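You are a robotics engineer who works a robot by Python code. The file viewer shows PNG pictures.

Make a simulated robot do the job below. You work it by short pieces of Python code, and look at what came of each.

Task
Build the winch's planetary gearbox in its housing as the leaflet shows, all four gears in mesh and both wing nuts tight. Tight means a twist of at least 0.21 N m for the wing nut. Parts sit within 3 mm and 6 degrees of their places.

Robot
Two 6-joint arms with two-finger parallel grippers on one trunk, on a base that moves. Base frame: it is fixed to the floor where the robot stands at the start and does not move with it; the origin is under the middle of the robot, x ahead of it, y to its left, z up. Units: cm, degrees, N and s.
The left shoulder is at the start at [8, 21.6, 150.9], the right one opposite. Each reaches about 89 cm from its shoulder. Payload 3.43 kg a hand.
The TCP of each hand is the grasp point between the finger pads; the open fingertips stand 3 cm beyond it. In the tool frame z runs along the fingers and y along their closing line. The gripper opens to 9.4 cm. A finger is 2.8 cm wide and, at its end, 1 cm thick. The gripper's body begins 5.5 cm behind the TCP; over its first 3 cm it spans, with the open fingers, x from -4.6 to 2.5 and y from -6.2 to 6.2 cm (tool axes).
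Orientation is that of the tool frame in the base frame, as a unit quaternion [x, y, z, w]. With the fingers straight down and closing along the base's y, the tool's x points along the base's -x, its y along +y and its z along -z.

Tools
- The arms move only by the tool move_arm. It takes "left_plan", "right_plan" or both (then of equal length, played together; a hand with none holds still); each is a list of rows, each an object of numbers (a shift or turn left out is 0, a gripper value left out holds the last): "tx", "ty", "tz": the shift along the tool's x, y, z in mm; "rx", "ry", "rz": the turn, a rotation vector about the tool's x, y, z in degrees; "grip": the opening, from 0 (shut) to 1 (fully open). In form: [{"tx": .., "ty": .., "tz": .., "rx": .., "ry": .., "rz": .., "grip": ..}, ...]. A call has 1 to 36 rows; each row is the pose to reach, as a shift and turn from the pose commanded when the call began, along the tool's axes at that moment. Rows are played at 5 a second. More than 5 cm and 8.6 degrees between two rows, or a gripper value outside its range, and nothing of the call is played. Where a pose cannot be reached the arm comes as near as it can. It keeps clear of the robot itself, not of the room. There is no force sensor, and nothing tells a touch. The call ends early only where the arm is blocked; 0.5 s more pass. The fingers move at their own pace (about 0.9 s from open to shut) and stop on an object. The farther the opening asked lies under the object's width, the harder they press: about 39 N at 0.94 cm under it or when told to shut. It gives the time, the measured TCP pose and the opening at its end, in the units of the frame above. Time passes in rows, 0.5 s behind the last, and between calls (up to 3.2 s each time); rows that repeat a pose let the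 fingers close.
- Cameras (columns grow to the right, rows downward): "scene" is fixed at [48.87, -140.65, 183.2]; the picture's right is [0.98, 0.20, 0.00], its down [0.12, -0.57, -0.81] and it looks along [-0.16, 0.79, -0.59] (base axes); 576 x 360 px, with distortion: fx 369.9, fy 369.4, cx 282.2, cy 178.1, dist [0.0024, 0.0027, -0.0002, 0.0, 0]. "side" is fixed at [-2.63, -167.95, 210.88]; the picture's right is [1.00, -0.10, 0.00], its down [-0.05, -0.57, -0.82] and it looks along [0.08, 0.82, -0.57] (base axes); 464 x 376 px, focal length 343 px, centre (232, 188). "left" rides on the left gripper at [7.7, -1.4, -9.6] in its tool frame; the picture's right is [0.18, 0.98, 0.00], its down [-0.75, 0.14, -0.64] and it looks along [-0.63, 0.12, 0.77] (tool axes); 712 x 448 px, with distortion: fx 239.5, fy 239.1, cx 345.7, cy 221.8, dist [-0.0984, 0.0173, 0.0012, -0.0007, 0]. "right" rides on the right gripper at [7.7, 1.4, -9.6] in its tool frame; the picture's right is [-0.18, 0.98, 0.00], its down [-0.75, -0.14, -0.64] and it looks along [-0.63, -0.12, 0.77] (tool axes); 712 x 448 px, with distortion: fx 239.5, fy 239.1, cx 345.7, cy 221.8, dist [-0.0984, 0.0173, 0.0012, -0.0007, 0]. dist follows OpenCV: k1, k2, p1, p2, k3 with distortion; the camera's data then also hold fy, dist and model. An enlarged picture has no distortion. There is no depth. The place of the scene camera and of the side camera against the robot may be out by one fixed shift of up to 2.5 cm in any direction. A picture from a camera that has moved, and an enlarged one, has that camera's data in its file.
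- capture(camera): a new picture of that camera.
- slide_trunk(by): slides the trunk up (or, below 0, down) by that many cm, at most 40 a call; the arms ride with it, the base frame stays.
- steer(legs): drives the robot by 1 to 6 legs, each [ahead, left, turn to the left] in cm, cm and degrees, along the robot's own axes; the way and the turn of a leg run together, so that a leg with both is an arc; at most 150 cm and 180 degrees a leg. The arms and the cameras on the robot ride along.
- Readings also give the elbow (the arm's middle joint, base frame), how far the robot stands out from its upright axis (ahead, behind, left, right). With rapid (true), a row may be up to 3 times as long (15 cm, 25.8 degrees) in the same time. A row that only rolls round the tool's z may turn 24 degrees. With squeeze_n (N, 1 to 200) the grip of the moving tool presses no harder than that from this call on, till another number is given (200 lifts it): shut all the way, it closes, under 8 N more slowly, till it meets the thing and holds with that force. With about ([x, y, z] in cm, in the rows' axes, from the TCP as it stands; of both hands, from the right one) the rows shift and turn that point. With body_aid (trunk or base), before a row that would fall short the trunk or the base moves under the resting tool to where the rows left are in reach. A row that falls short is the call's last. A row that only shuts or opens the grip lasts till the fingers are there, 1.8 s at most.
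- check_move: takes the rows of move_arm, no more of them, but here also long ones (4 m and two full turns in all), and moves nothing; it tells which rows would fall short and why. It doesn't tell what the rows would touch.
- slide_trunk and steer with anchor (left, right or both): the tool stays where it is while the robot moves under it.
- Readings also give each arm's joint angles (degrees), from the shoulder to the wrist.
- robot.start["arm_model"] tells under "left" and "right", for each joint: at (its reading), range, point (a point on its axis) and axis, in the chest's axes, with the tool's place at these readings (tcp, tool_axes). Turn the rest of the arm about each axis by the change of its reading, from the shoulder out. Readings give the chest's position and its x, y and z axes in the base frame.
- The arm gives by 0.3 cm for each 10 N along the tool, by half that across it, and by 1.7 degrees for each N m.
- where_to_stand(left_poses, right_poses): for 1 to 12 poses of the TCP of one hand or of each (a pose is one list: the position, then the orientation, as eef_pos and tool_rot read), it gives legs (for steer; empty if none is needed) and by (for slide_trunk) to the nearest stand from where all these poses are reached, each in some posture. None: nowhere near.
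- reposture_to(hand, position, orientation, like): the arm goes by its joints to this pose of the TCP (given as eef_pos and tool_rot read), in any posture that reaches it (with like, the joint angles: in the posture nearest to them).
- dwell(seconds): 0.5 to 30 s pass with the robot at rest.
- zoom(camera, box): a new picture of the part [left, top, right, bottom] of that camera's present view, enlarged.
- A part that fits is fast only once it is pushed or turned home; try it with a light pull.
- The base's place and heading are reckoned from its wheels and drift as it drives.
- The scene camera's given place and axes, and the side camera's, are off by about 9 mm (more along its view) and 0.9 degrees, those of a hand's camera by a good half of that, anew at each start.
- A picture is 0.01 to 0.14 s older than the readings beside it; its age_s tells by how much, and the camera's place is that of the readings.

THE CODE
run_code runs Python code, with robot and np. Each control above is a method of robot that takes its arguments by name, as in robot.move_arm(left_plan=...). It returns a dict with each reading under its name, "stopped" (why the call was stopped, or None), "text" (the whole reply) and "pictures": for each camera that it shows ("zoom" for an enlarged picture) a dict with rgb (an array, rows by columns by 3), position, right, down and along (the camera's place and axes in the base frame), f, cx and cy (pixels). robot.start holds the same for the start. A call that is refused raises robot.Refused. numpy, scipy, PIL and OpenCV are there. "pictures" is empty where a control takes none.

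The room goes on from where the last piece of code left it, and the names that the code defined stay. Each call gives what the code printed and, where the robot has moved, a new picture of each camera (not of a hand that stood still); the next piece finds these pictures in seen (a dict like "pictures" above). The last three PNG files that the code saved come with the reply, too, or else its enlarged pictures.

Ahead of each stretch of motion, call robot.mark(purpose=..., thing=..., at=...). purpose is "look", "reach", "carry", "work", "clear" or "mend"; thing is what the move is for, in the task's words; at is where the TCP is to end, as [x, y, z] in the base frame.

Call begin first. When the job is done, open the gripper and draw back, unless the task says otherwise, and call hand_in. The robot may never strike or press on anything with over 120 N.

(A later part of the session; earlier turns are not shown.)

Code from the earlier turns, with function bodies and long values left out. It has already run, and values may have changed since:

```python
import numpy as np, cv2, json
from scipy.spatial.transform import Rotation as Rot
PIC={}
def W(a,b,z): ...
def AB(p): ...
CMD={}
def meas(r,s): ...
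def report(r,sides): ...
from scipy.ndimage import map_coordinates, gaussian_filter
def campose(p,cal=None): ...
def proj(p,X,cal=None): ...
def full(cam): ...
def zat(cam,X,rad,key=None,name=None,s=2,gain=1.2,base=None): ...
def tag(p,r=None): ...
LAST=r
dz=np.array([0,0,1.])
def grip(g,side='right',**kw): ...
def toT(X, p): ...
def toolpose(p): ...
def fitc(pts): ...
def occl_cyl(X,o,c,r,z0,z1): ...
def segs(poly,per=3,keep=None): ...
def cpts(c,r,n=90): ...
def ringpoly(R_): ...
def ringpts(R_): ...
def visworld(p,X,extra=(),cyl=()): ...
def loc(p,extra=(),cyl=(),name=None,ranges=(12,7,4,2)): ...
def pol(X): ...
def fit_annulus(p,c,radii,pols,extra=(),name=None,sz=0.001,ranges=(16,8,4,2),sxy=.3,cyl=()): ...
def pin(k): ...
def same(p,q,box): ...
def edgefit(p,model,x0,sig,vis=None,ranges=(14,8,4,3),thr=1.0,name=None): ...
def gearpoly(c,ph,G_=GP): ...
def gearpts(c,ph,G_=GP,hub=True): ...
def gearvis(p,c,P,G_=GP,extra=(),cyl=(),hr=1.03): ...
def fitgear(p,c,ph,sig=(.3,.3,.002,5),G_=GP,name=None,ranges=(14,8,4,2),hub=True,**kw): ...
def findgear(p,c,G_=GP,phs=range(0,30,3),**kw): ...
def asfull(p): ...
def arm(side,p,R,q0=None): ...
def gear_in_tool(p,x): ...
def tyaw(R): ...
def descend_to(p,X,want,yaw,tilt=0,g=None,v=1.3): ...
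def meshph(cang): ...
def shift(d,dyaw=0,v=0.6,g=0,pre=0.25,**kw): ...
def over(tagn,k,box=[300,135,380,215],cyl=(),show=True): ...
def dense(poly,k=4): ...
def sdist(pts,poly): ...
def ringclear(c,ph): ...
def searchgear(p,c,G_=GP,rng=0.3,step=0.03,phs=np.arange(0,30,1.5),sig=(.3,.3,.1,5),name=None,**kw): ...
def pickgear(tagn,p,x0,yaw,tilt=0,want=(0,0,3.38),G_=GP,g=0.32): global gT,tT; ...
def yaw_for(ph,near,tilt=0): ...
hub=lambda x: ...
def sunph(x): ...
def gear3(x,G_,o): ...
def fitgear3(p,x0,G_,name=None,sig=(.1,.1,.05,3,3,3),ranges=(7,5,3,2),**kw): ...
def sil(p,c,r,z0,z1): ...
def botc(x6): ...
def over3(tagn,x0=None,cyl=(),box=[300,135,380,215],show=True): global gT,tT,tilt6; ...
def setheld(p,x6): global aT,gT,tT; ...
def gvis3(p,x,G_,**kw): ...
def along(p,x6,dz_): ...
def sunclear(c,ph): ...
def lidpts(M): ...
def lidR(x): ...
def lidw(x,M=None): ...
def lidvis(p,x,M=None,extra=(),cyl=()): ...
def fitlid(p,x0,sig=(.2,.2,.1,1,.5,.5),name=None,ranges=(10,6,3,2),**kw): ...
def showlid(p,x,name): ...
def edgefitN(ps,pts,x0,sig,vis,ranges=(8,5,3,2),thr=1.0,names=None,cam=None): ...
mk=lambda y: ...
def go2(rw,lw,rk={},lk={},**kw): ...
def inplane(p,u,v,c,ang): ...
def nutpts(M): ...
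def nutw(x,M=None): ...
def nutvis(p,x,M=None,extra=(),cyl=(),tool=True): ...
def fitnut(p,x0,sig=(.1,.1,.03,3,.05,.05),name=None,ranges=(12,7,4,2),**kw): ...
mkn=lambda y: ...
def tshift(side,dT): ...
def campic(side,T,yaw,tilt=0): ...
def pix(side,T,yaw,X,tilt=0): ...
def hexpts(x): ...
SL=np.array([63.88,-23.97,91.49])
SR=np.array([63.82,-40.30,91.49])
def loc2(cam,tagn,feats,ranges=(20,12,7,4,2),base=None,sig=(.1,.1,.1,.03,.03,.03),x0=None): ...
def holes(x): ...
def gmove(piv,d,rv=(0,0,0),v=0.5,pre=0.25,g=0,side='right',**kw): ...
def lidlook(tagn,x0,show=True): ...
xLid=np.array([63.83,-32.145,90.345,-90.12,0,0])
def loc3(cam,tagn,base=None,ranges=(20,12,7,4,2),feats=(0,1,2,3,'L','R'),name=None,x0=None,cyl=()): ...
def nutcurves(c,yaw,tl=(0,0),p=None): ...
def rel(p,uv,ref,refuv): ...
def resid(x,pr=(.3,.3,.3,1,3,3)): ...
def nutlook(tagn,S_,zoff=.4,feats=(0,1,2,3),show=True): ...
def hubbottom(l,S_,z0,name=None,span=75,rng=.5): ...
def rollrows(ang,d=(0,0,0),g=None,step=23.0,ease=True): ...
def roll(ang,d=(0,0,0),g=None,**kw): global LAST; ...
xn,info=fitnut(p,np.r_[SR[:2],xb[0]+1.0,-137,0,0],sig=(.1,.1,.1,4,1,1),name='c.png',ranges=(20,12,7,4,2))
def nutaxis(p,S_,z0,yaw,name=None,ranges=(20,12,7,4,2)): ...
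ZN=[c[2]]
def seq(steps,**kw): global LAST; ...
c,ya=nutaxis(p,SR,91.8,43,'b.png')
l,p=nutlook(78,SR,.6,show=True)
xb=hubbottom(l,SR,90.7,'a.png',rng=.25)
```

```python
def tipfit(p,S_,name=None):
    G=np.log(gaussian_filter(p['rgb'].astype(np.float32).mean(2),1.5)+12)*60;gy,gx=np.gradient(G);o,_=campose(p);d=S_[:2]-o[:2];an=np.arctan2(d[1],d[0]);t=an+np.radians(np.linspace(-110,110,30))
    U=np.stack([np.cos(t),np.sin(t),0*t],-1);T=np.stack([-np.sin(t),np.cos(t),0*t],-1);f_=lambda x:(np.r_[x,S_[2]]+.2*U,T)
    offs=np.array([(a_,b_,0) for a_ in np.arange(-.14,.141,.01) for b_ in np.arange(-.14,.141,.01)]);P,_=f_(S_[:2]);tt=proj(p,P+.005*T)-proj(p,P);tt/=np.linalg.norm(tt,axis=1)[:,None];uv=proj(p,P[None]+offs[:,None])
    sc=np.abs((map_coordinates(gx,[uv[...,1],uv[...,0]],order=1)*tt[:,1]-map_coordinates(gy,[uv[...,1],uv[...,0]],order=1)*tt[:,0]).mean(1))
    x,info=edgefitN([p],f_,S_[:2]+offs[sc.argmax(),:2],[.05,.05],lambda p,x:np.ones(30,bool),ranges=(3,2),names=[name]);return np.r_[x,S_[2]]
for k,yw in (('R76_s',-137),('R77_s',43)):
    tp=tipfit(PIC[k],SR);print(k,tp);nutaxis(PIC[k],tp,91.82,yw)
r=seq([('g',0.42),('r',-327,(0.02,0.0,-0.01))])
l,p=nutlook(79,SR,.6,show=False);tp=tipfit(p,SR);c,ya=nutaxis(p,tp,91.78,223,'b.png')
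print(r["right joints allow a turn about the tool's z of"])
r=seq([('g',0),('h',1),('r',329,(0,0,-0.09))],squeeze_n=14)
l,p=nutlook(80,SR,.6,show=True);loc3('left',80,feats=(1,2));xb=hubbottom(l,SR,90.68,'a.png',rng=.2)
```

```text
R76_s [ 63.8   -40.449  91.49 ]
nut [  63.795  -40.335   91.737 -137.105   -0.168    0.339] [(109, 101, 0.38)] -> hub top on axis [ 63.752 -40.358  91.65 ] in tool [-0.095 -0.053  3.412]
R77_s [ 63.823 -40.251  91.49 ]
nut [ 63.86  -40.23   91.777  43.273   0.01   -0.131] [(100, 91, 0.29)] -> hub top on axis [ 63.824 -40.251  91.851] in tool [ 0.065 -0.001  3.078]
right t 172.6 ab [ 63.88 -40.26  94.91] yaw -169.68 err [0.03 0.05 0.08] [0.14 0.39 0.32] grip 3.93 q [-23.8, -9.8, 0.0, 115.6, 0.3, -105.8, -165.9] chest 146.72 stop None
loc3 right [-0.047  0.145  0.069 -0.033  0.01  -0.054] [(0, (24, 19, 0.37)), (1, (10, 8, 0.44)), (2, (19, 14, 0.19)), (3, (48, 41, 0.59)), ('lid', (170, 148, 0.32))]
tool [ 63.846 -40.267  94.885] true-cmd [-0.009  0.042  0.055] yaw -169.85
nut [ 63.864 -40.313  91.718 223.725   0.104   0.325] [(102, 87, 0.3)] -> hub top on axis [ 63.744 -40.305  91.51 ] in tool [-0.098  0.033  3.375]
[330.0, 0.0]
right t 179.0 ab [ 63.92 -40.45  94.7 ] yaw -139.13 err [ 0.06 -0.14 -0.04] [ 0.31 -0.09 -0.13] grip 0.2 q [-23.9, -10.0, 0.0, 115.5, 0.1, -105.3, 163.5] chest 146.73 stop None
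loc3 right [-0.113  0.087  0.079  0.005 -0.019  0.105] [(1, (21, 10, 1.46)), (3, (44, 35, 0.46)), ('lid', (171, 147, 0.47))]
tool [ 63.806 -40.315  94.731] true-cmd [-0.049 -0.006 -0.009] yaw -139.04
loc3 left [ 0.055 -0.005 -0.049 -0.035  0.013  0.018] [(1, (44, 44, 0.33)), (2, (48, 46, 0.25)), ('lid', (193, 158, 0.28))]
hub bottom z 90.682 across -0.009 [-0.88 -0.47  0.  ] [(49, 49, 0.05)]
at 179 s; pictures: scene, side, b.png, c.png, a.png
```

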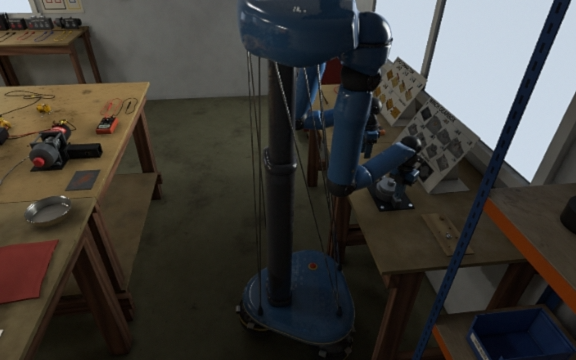

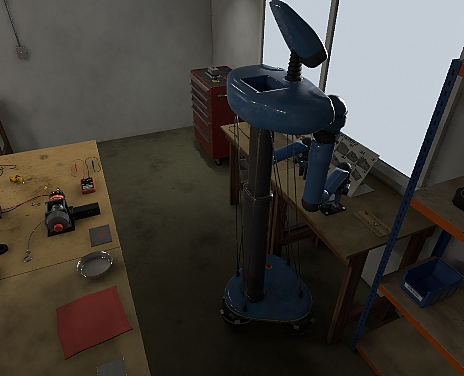

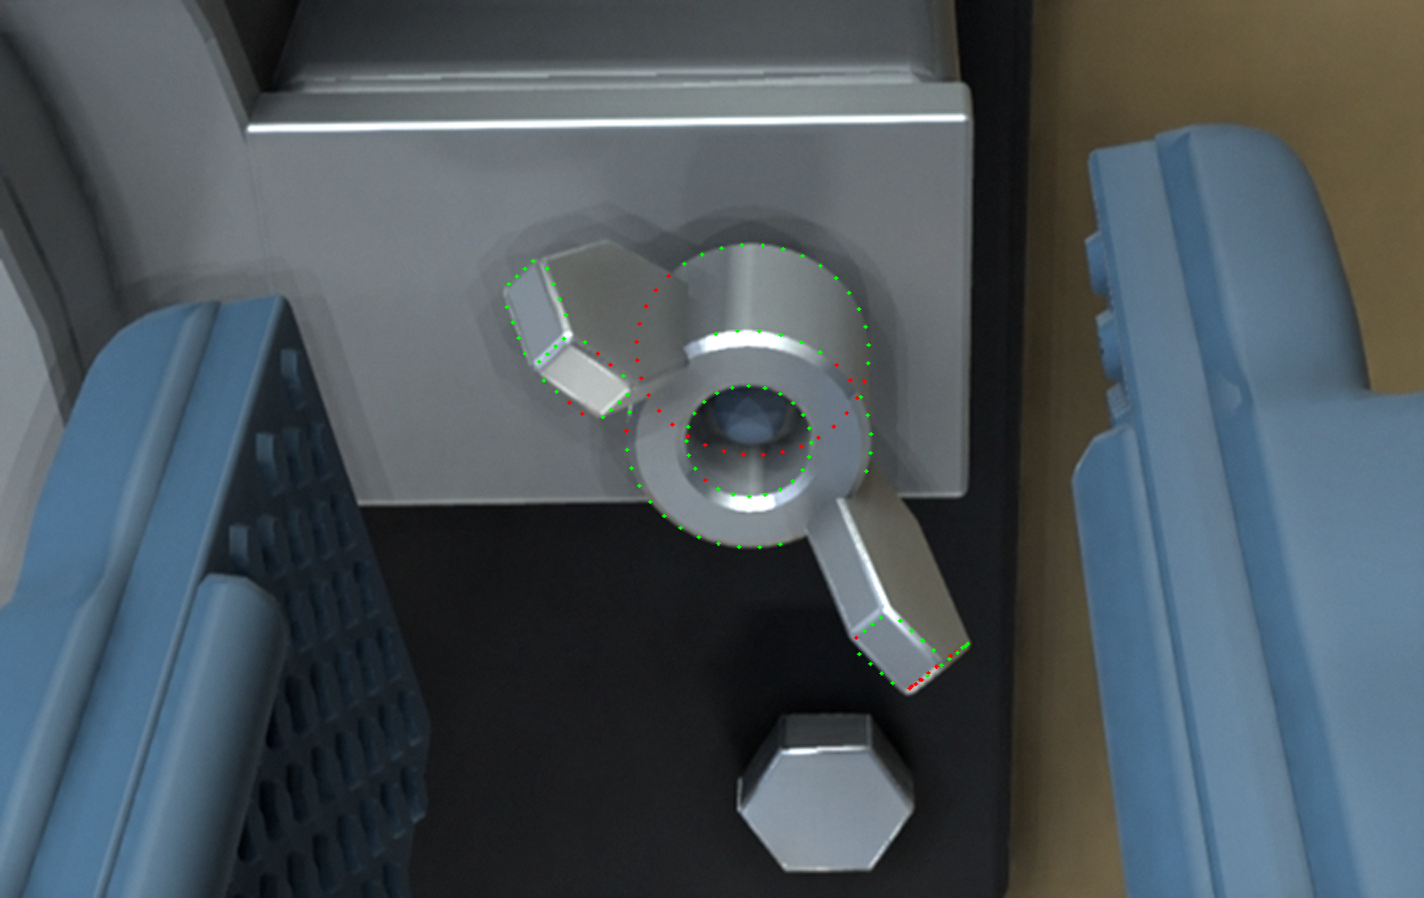

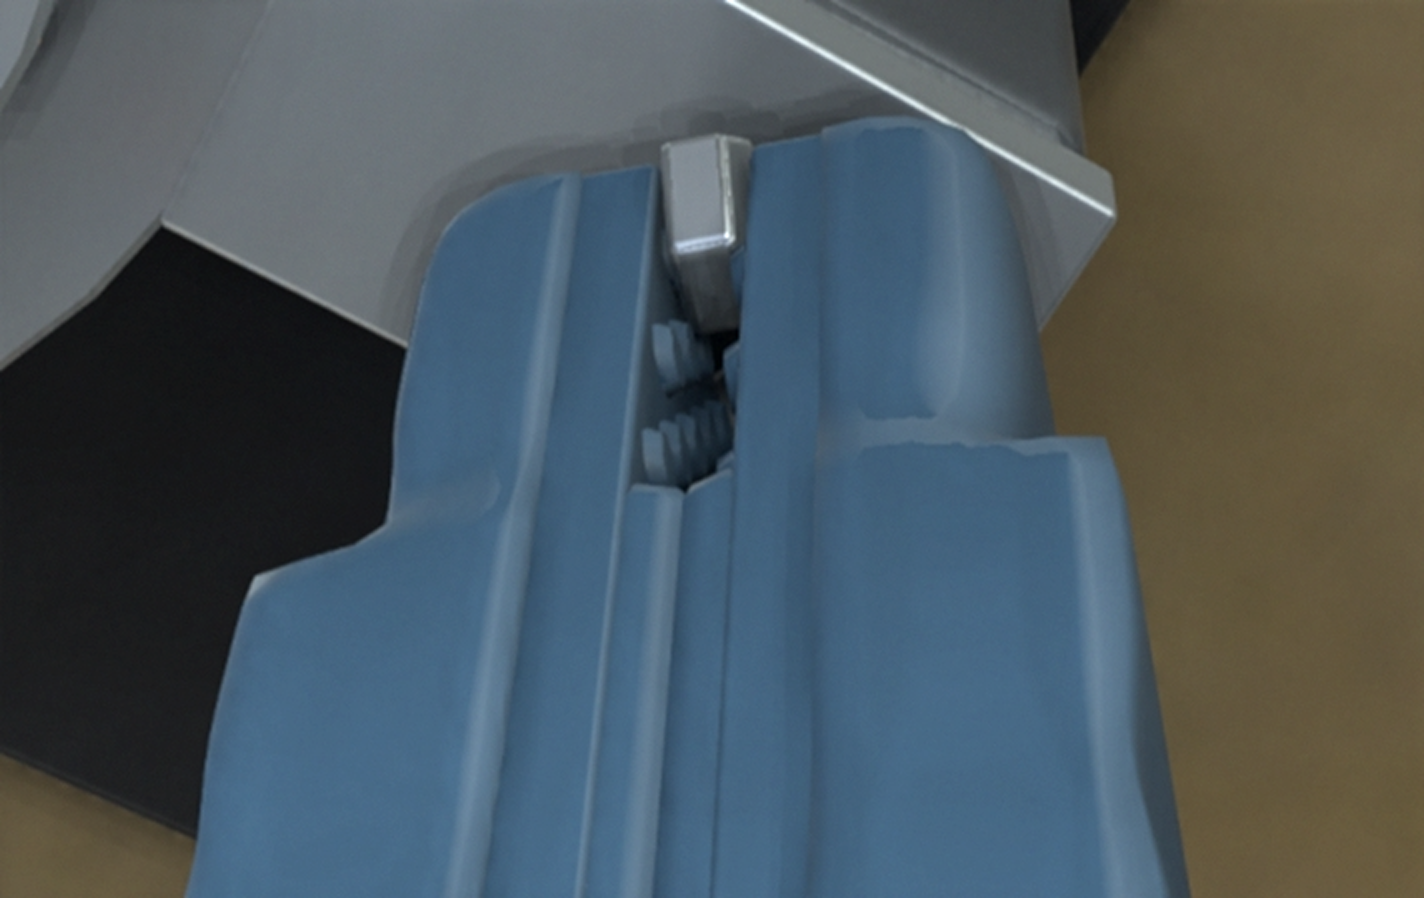

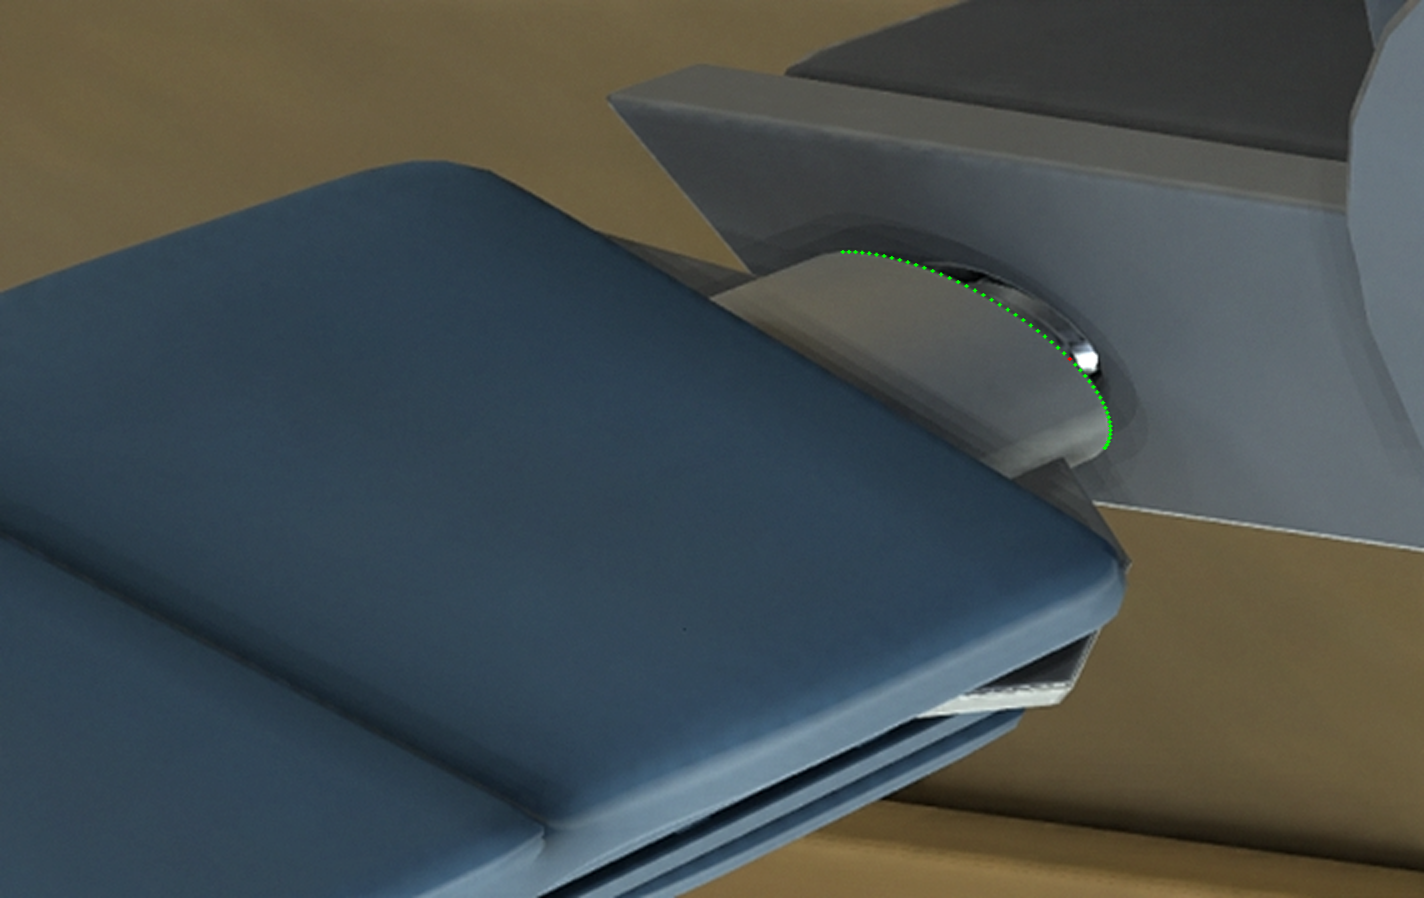

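```python
zb=90.682
for tg,fd in ((81,-0.06),(82,-0.1)):
    r=seq([('g',0.42),('r',-329,(0,0,0),23.5),('g',0),('h',1),('r',329,(0,0,fd),23.5)],squeeze_n=14)
    l,p=nutlook(tg,SR,.6,show=(tg==82));loc3('left',tg,feats=(1,2));xb=hubbottom(l,SR,zb-.1,'a.png',rng=.12)
    assert abs(xb[0]-(zb-.1))<.04 and r['right_grip_width']<.4
    zb=xb[0]
```

```text
right t 189.6 ab [ 64.01 -40.31  94.59] yaw -138.88 err [ 0.15  0.   -0.09] [0.29 0.42 0.12] grip 0.2 q [-23.7, -9.8, 0.0, 115.2, 0.4, -105.4, 163.2] chest 146.72 stop None
loc3 right [-0.184  0.219 -0.01  -0.013 -0.017  0.08 ] [(1, (33, 16, 1.07)), (3, (32, 14, 1.43)), ('lid', (172, 146, 0.32))]
tool [ 63.81  -40.3    94.649] true-cmd [-0.045  0.009 -0.031] yaw -138.83
loc3 left [ 0.047 -0.01  -0.054 -0.038  0.008  0.014] [(1, (44, 44, 0.25)), (2, (48, 45, 0.26)), ('lid', (197, 163, 0.49))]
hub bottom z 90.583 across -0.006 [-0.88 -0.47  0.  ] [(50, 50, 0.19)]
right t 200.1 ab [ 63.83 -40.33  94.52] yaw -139.29 err [-0.02 -0.02 -0.06] [ 0.16 -0.04 -0.29] grip 0.2 q [-24.0, -10.1, 0.0, 115.3, 0.0, -105.0, 163.8] chest 146.73 stop None
loc3 right [-0.093  0.142 -0.048 -0.023 -0.01   0.045] [(1, (31, 20, 0.97)), (3, (16, 15, 0.39)), ('lid', (172, 139, 0.41))]
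tool [ 63.748 -40.316  94.544] true-cmd [-0.107 -0.007 -0.036] yaw -139.36
loc3 left [ 0.054 -0.007 -0.054 -0.04   0.011  0.016] [(1, (44, 44, 0.26)), (2, (48, 46, 0.29)), ('lid', (195, 156, 0.27))]
hub bottom z 90.484 across -0.005 [-0.88 -0.47  0.  ] [(50, 50, 0.13)]
at 200 s; pictures: scene, side, c.png, a.png
```

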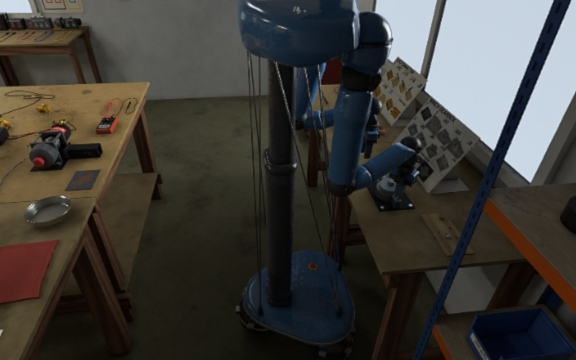

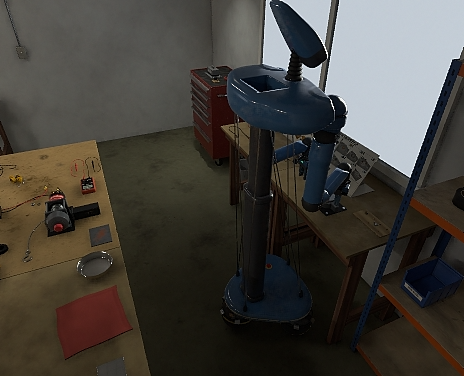

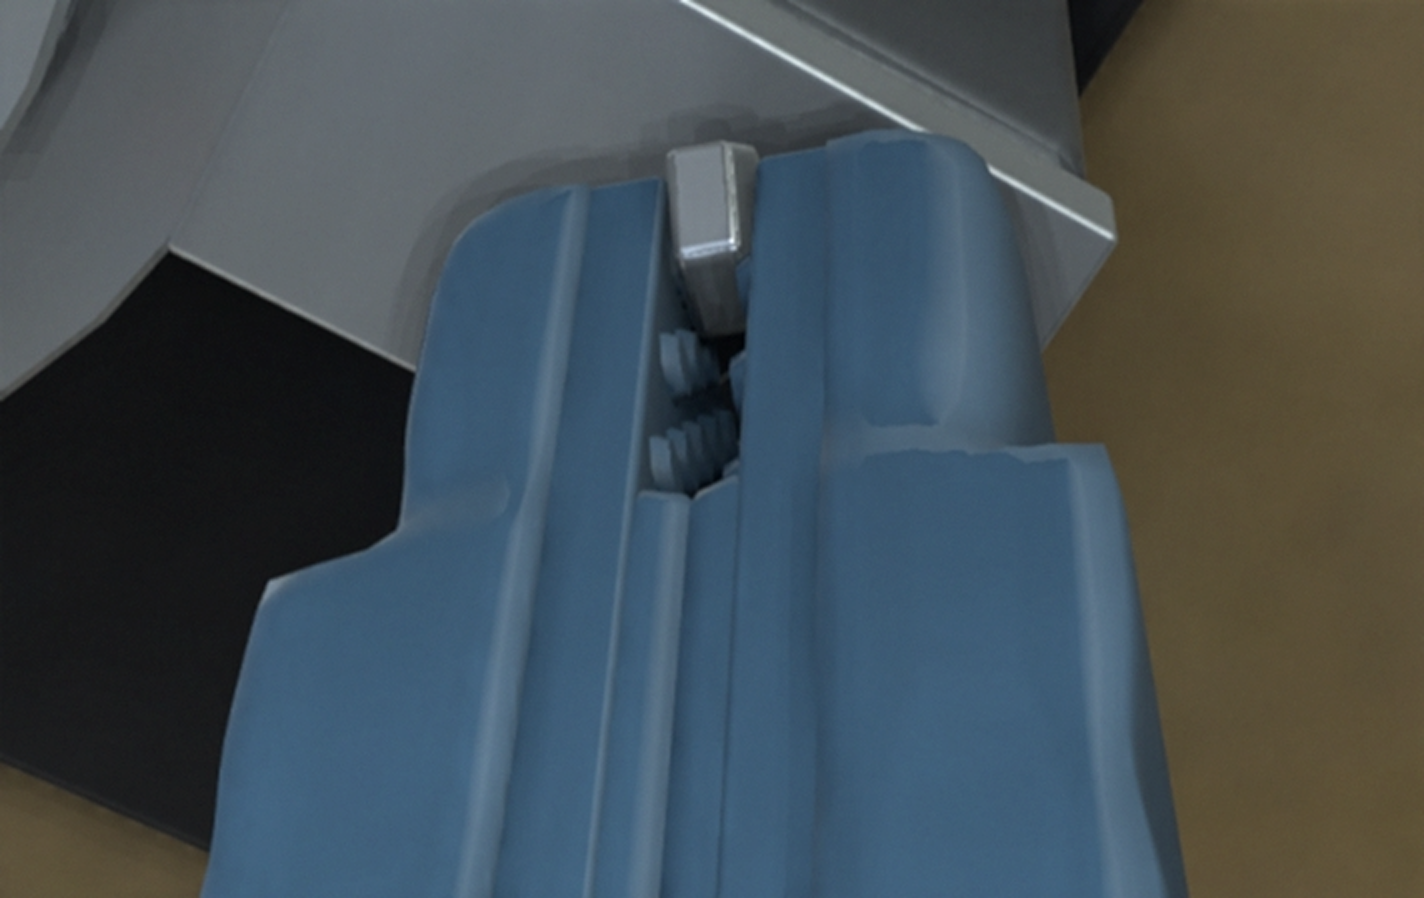

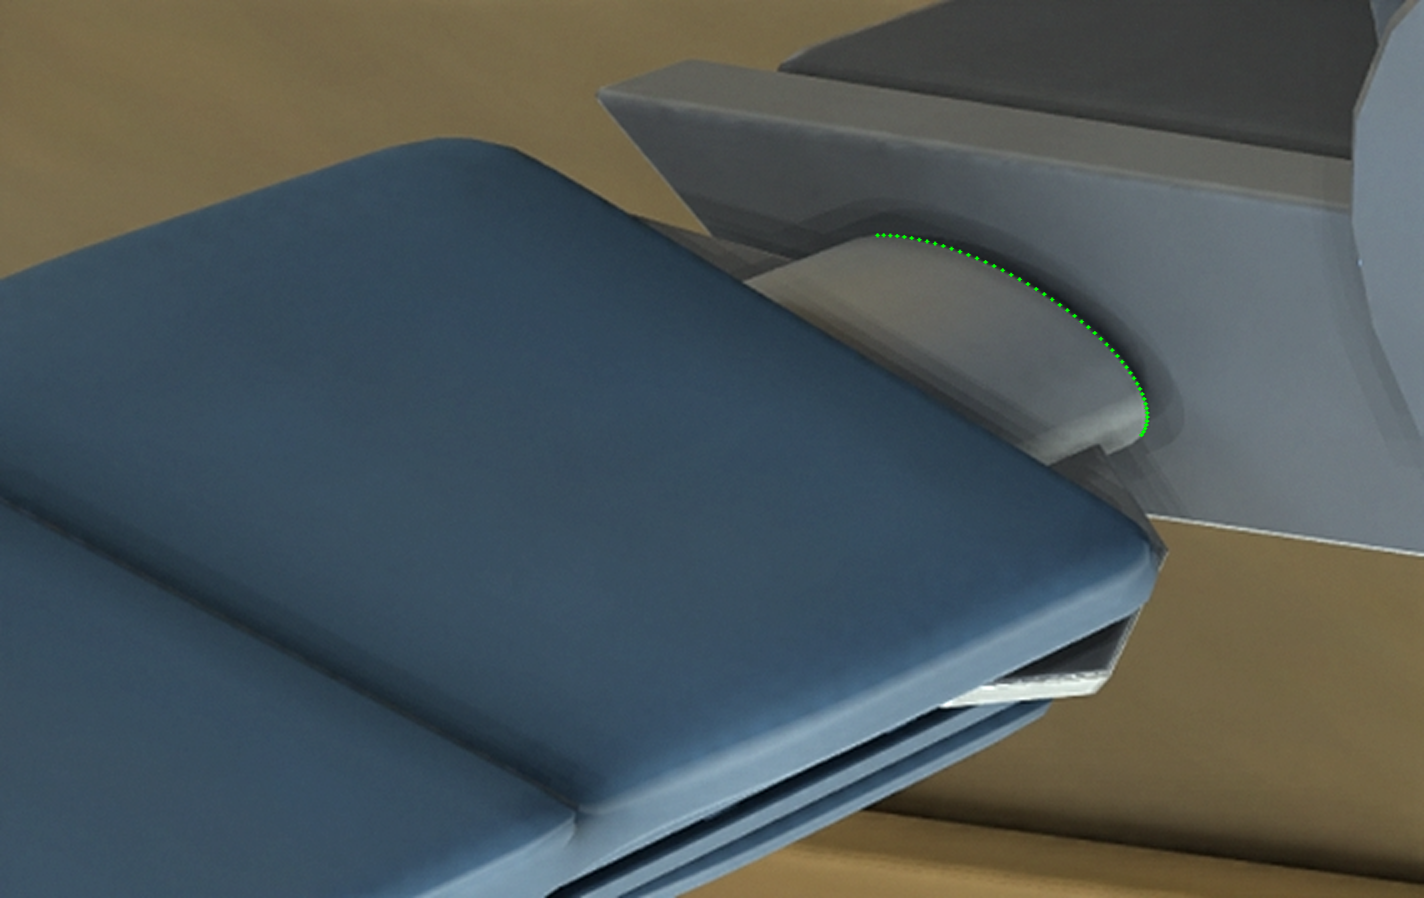

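```python
def state(tg,S_,show=False):
    fr=full('right');p=tag(dict(robot.zoom(camera='right',box=[312,145,356,189])['pictures']['zoom'],cam='right',s=2));PIC['R%s_w'%tg]=p
    print('  grip',LAST['right_grip_width'],'q7',LAST['right_joint angles'][6],'yaw err',round(float(Rot.from_matrix(meas(LAST,'right')[1]@CMD['right'][1].T).as_rotvec(degrees=True)[2]),2));return p
r=seq([('g',0.42),('r',-329,(0.02,0,0.03),23.5),('g',0),('h',1),('r',241,(0,0,0),23.5)],squeeze_n=10)
p=state(83,SR);k=0
while r['right_grip_width']<0.36 and k<4:
    k+=1;r=seq([('r',22,(0,0,0))]);p=state('83_%d'%k,SR)
l,p=nutlook(84,SR,.6,show=True);loc3('left',84,feats=(1,2));xb=hubbottom(l,SR,90.39,'a.png',rng=.1)
```

```text
right t 209.9 ab [ 63.82 -40.3   94.51] yaw -50.8 err [-0.06  0.01 -0.1 ] [0.03 0.11 0.2 ] grip 0.25 q [-23.9, -9.8, 0.0, 115.0, 0.2, -105.3, 75.2] chest 146.72 stop None
  grip 0.25 q7 75.2 yaw err 0.2
right t 211.0 ab [ 63.83 -40.29  94.51] yaw -72.47 err [-0.04  0.01 -0.1 ] [0.   0.26 0.53] grip 0.32 q [-23.9, -9.8, 0.0, 115.0, 0.2, -105.4, 96.9] chest 146.73 stop None
  grip 0.32 q7 96.9 yaw err 0.53
right t 211.9 ab [ 63.82 -40.32  94.52] yaw -94.38 err [-0.05 -0.01 -0.09] [ 0.25 -0.05  0.62] grip 0.77 q [-23.9, -10.1, 0.0, 115.3, 0.2, -105.0, 118.7] chest 146.72 stop None
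  grip 0.77 q7 118.7 yaw err 0.62
loc3 right [-0.087  0.074 -0.056  0.015 -0.005  0.071] [(2, (48, 47, 0.25)), (3, (45, 43, 0.23)), ('lid', (119, 99, 0.28))]
tool [ 63.841 -40.32   94.594] true-cmd [-0.034 -0.011 -0.016] yaw -94.25
loc3 left [ 0.059 -0.003 -0.063 -0.049  0.007  0.013] [(1, (45, 43, 0.28)), (2, (48, 47, 0.27)), ('lid', (181, 95, 0.97))]
hub bottom z 90.412 across -0.006 [-0.88 -0.47  0.  ] [(50, 50, 0.11)]
at 212 s; pictures: scene, right, side, c.png, a.png
```

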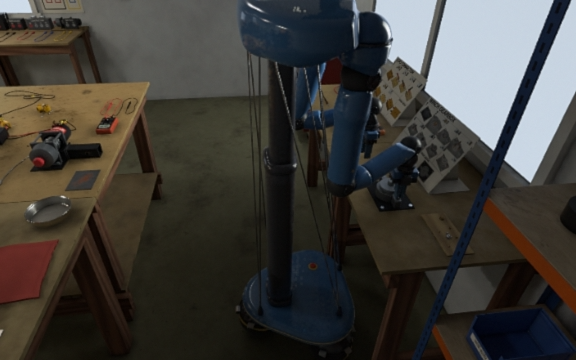

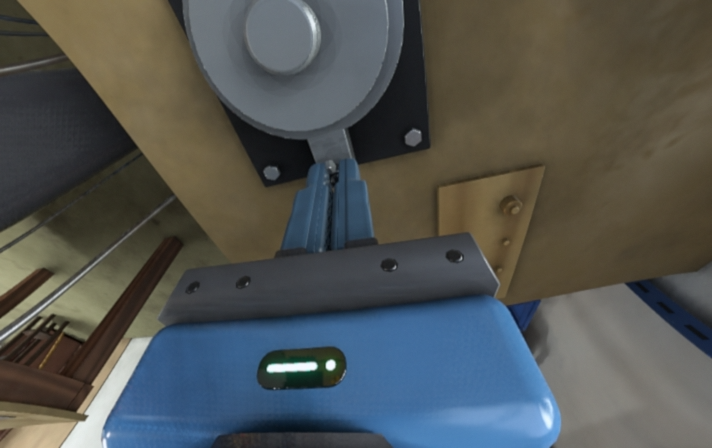

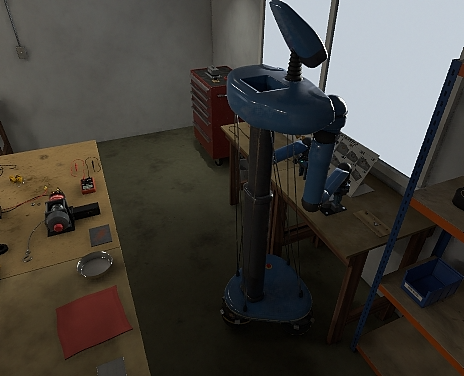

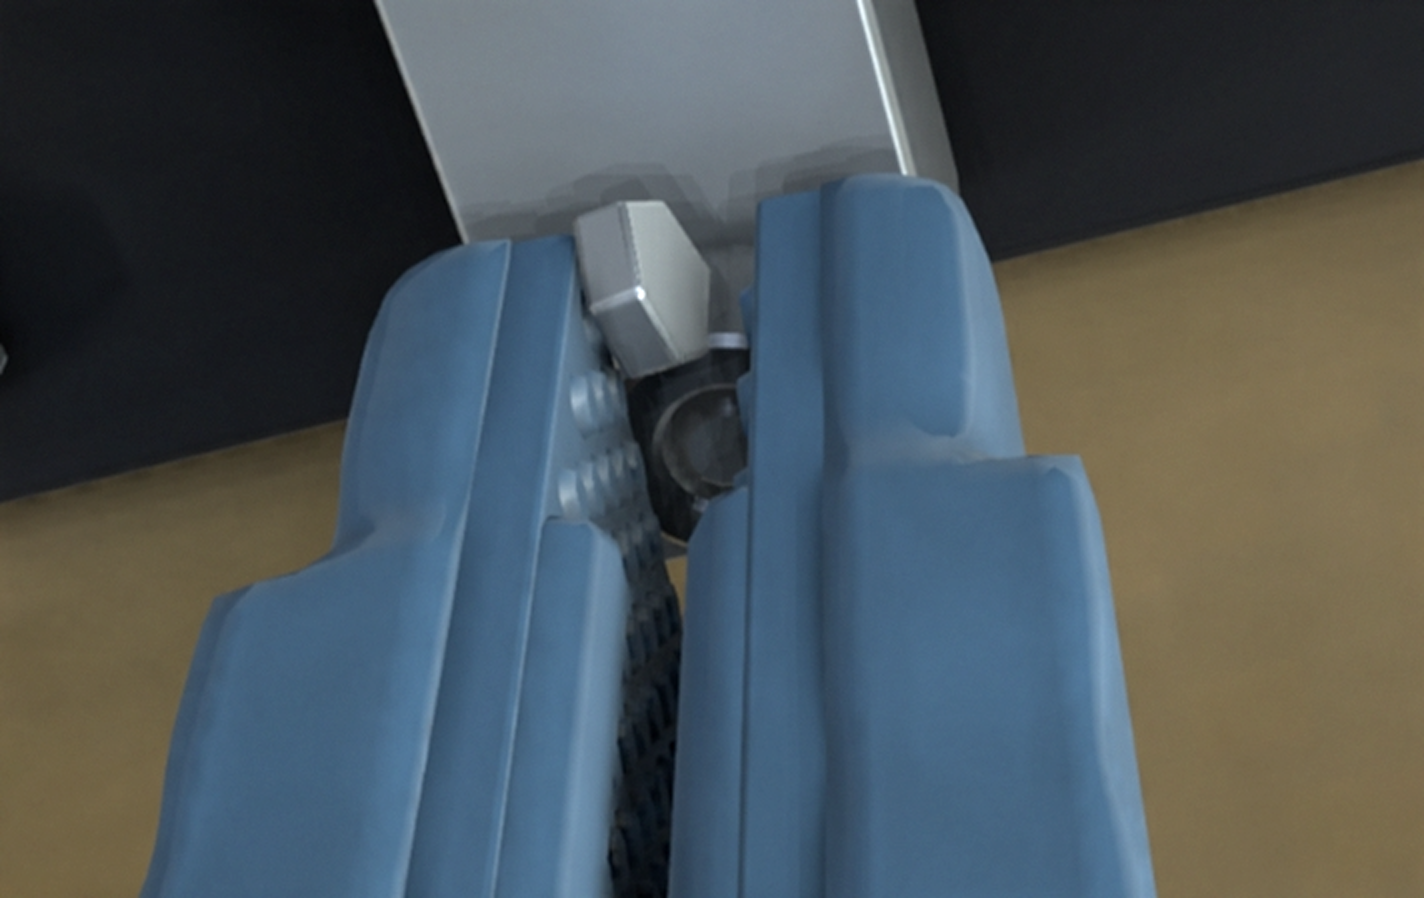

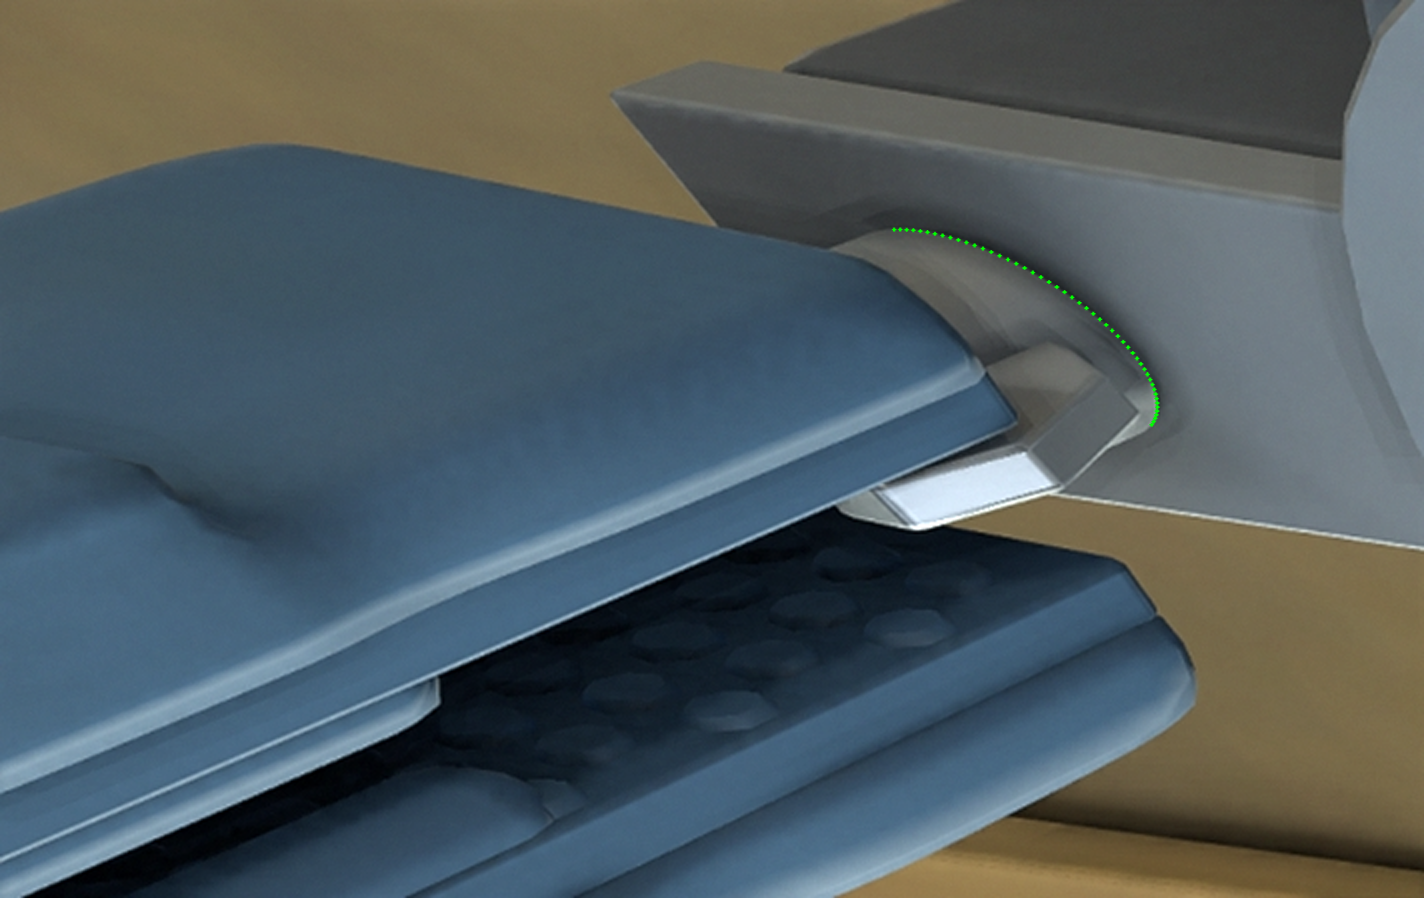

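```python
def yawof(p):
    R=toolpose(p)[1];return np.degrees(np.arctan2(-R[1,0],-R[0,0]))
y_load=yawof(PIC['R84_s']);p0=AB(CMD['right'][0])
robot.mark(purpose='clear',thing='first wing nut',at=list(W(p0[0],p0[1],96.5)))
r=seq([('g',0.255),('h',2)])
l,p=nutlook(85,SR,.6,show=False);print('spring-back',y_load-yawof(p),'-> N m',(y_load-yawof(p))/1.7)
c,ya=nutaxis(p,SR,91.39,-83,'c.png')
loc3('left',85,feats=(1,2),name='b.png');xb=hubbottom(l,SR,90.40,'a.png',rng=.1)
```

```text
right t 212.8 ab [ 63.99 -40.36  94.71] yaw -94.95 err [ 0.11 -0.06  0.1 ] [0.23 0.11 0.05] grip 2.46 q [-23.8, -9.9, 0.0, 115.3, 0.2, -105.3, 119.4] chest 146.73 stop None
loc3 right [-0.143  0.112 -0.016  0.003  0.005 -0.023] [(2, (48, 47, 0.24)), (3, (48, 43, 0.25)), ('lid', (124, 114, 0.26))]
tool [ 63.885 -40.3    94.695] true-cmd [0.01  0.009 0.085] yaw -95.03
spring-back 0.785039162815039 -> N m 0.46178774283237595
nut [ 63.828 -40.337  91.36  -83.118   0.12   -0.037] [(105, 87, 0.27)] -> hub top on axis [ 63.839 -40.307  91.418] in tool [-0.027 -0.048  3.277]
loc3 left [ 0.051 -0.008 -0.073 -0.057  0.013  0.019] [(1, (44, 44, 0.31)), (2, (48, 44, 0.3)), ('lid', (182, 94, 0.99))]
hub bottom z 90.409 across -0.007 [-0.88 -0.47  0.  ] [(50, 50, 0.12)]
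at 213 s; pictures: scene, right, side, c.png, b.png, a.png
```

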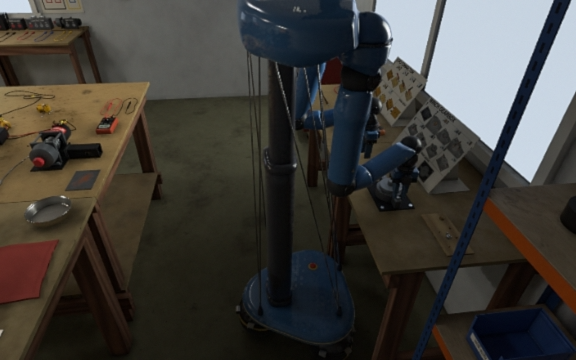

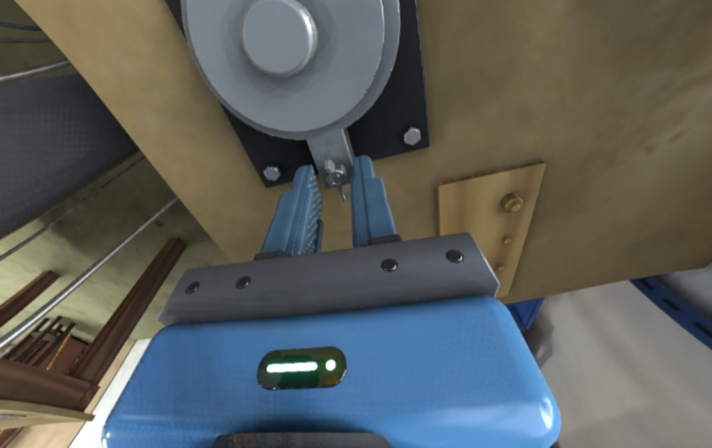

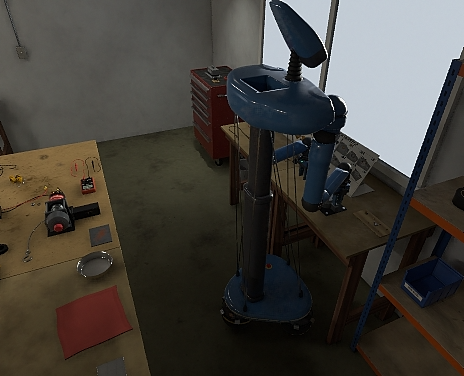

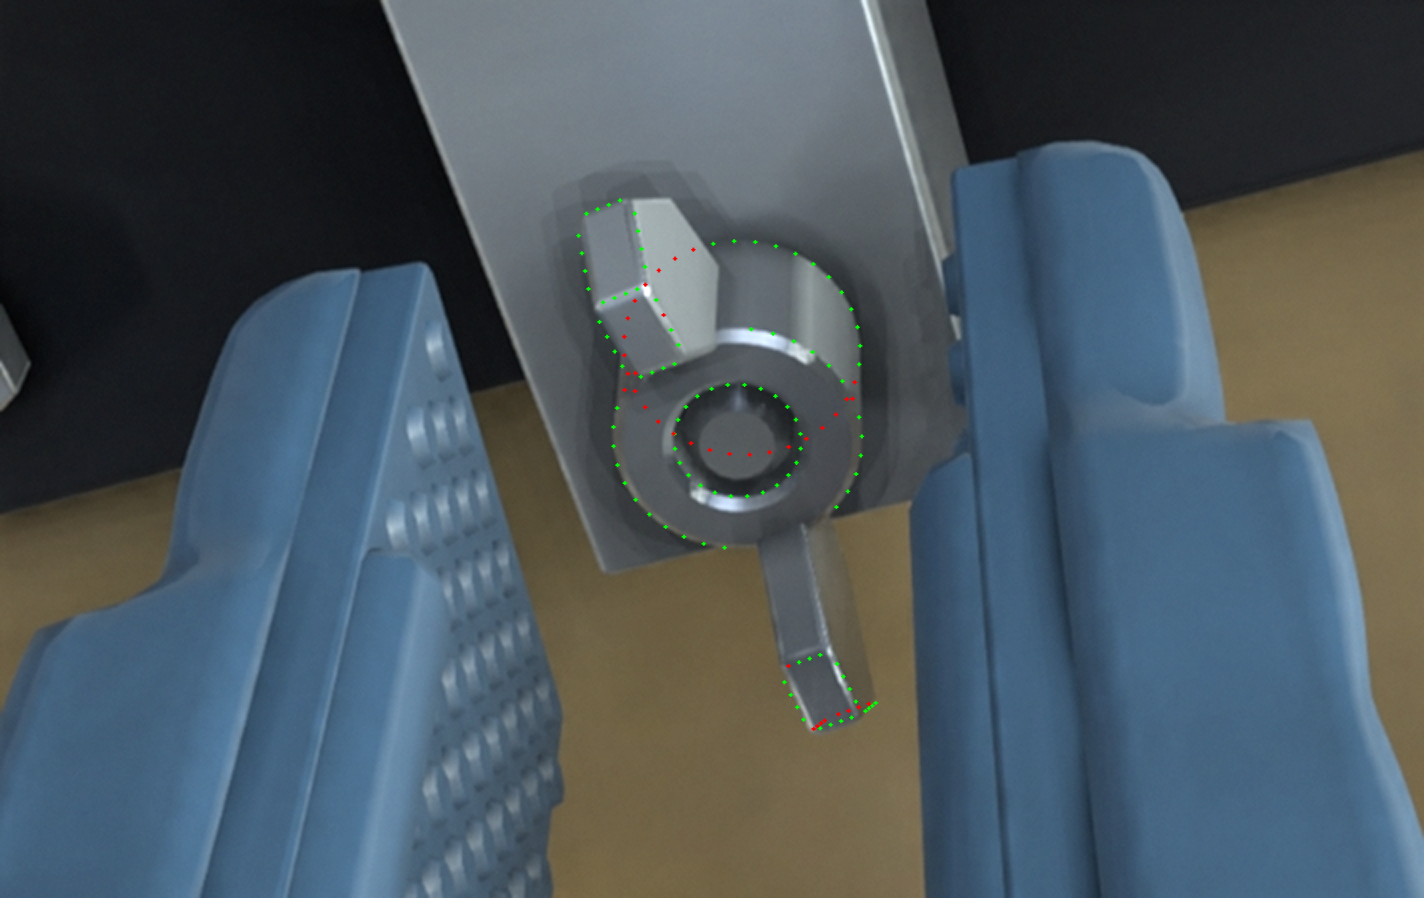

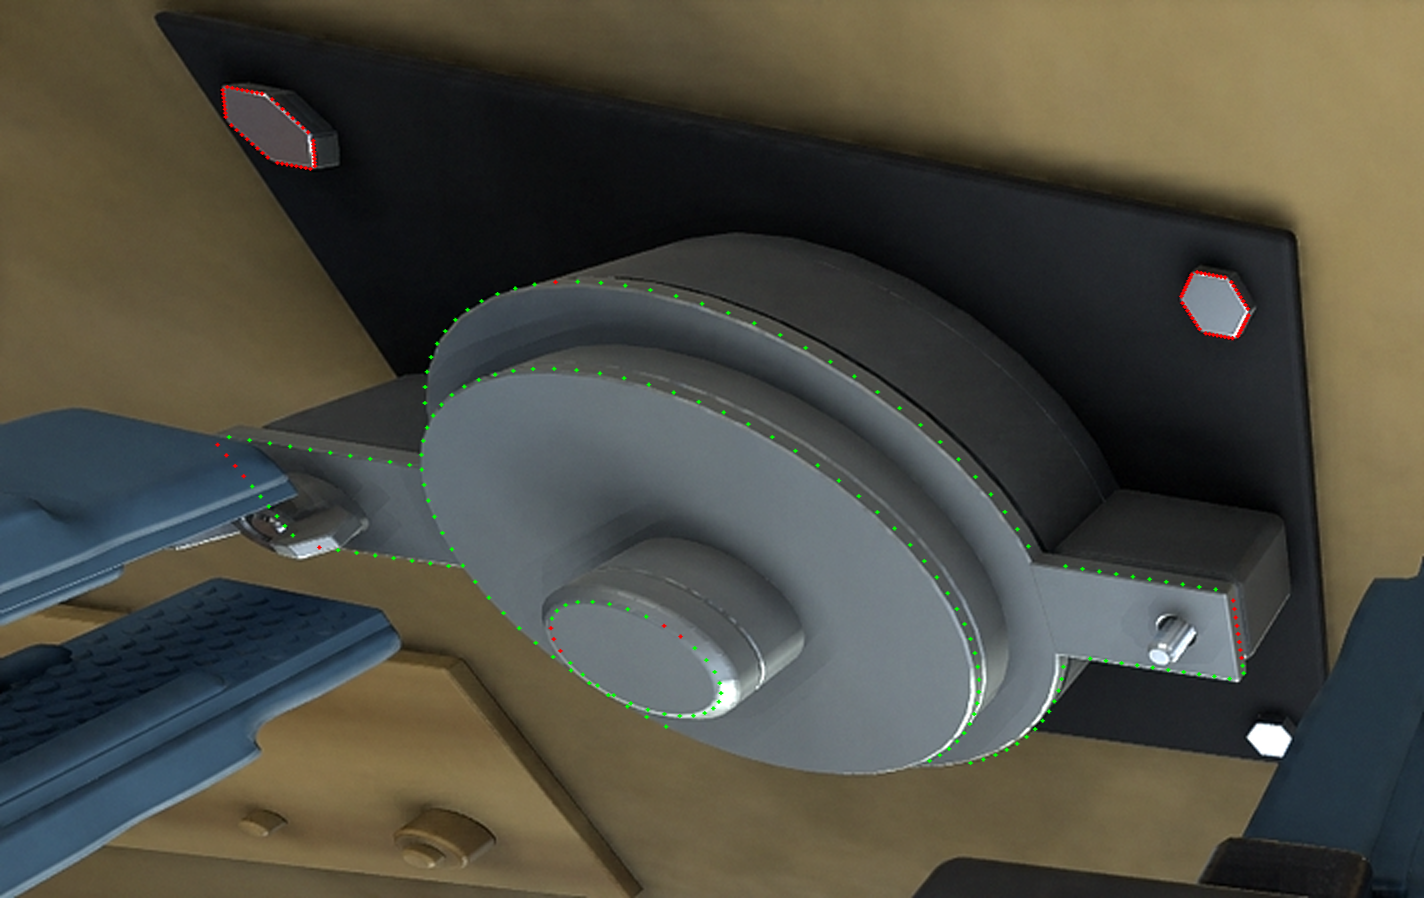

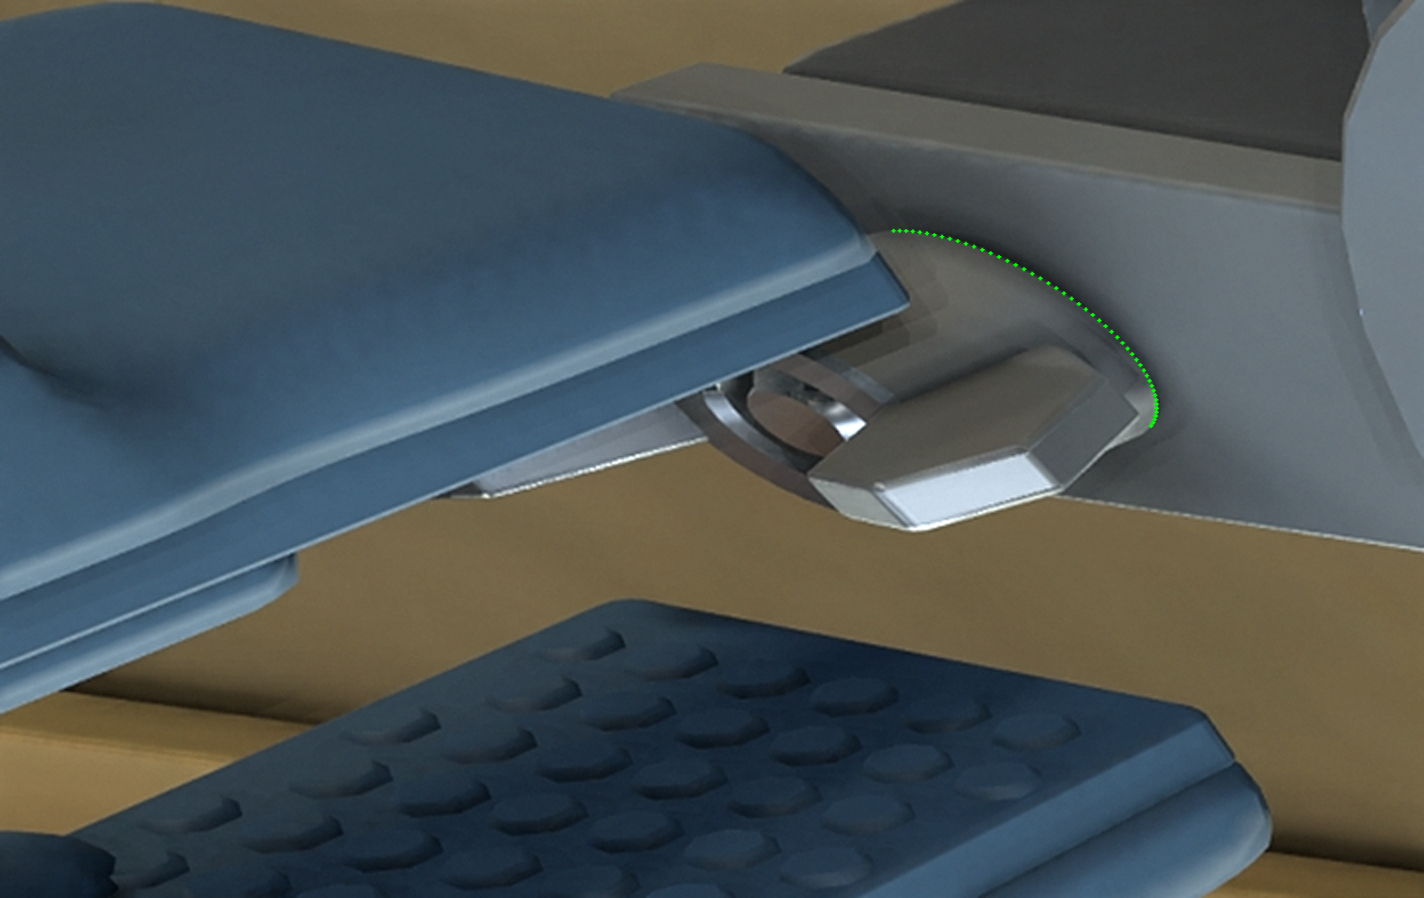

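```python
fl=full('left');fr=full('right')
tag(zat('left',xLid[:3],10,'L86_lid',base=fl));tag(zat('left',SL-dz*.7,2.2,'L86_s','a.png',base=fl,gain=1.4));tag(zat('right',xLid[:3]-[0,2,0],8,'R86_lid',base=fr))
loc2('left',86,[1,2,'L'],base=fl,ranges=(12,7,4,2));loc2('right',86,[2,3],base=fr,ranges=(20,12,7,4,2))
x_,info=edgefitN([PIC['L86_lid'],PIC['R86_lid']],lambda x:lidw(x),xLid,[.1,.1,.1,1,1,1],lambda p,x:lidvis(p,x),ranges=(8,5,3,2),names=['b.png','c.png']);print('lid',x_,info,holes(x_))
```

```text
loc2 left [ 0.034 -0.022  0.006  0.056 -0.009  0.02 ] [(48, 44, 0.25), (48, 45, 0.27), (24, 7, 1.28)]
loc2 right [-0.147  0.116 -0.009  0.003 -0.004 -0.015] [(48, 47, 0.22), (48, 43, 0.27)]
lid [ 63.833 -32.138  90.426 -89.807   0.863  -0.328] [(230, 193, 0.43), (160, 137, 0.5)] [array([ 63.807, -23.943,  90.149]), array([ 63.863, -40.321,  89.903])]
at 213 s; pictures: a.png, b.png, c.png
```

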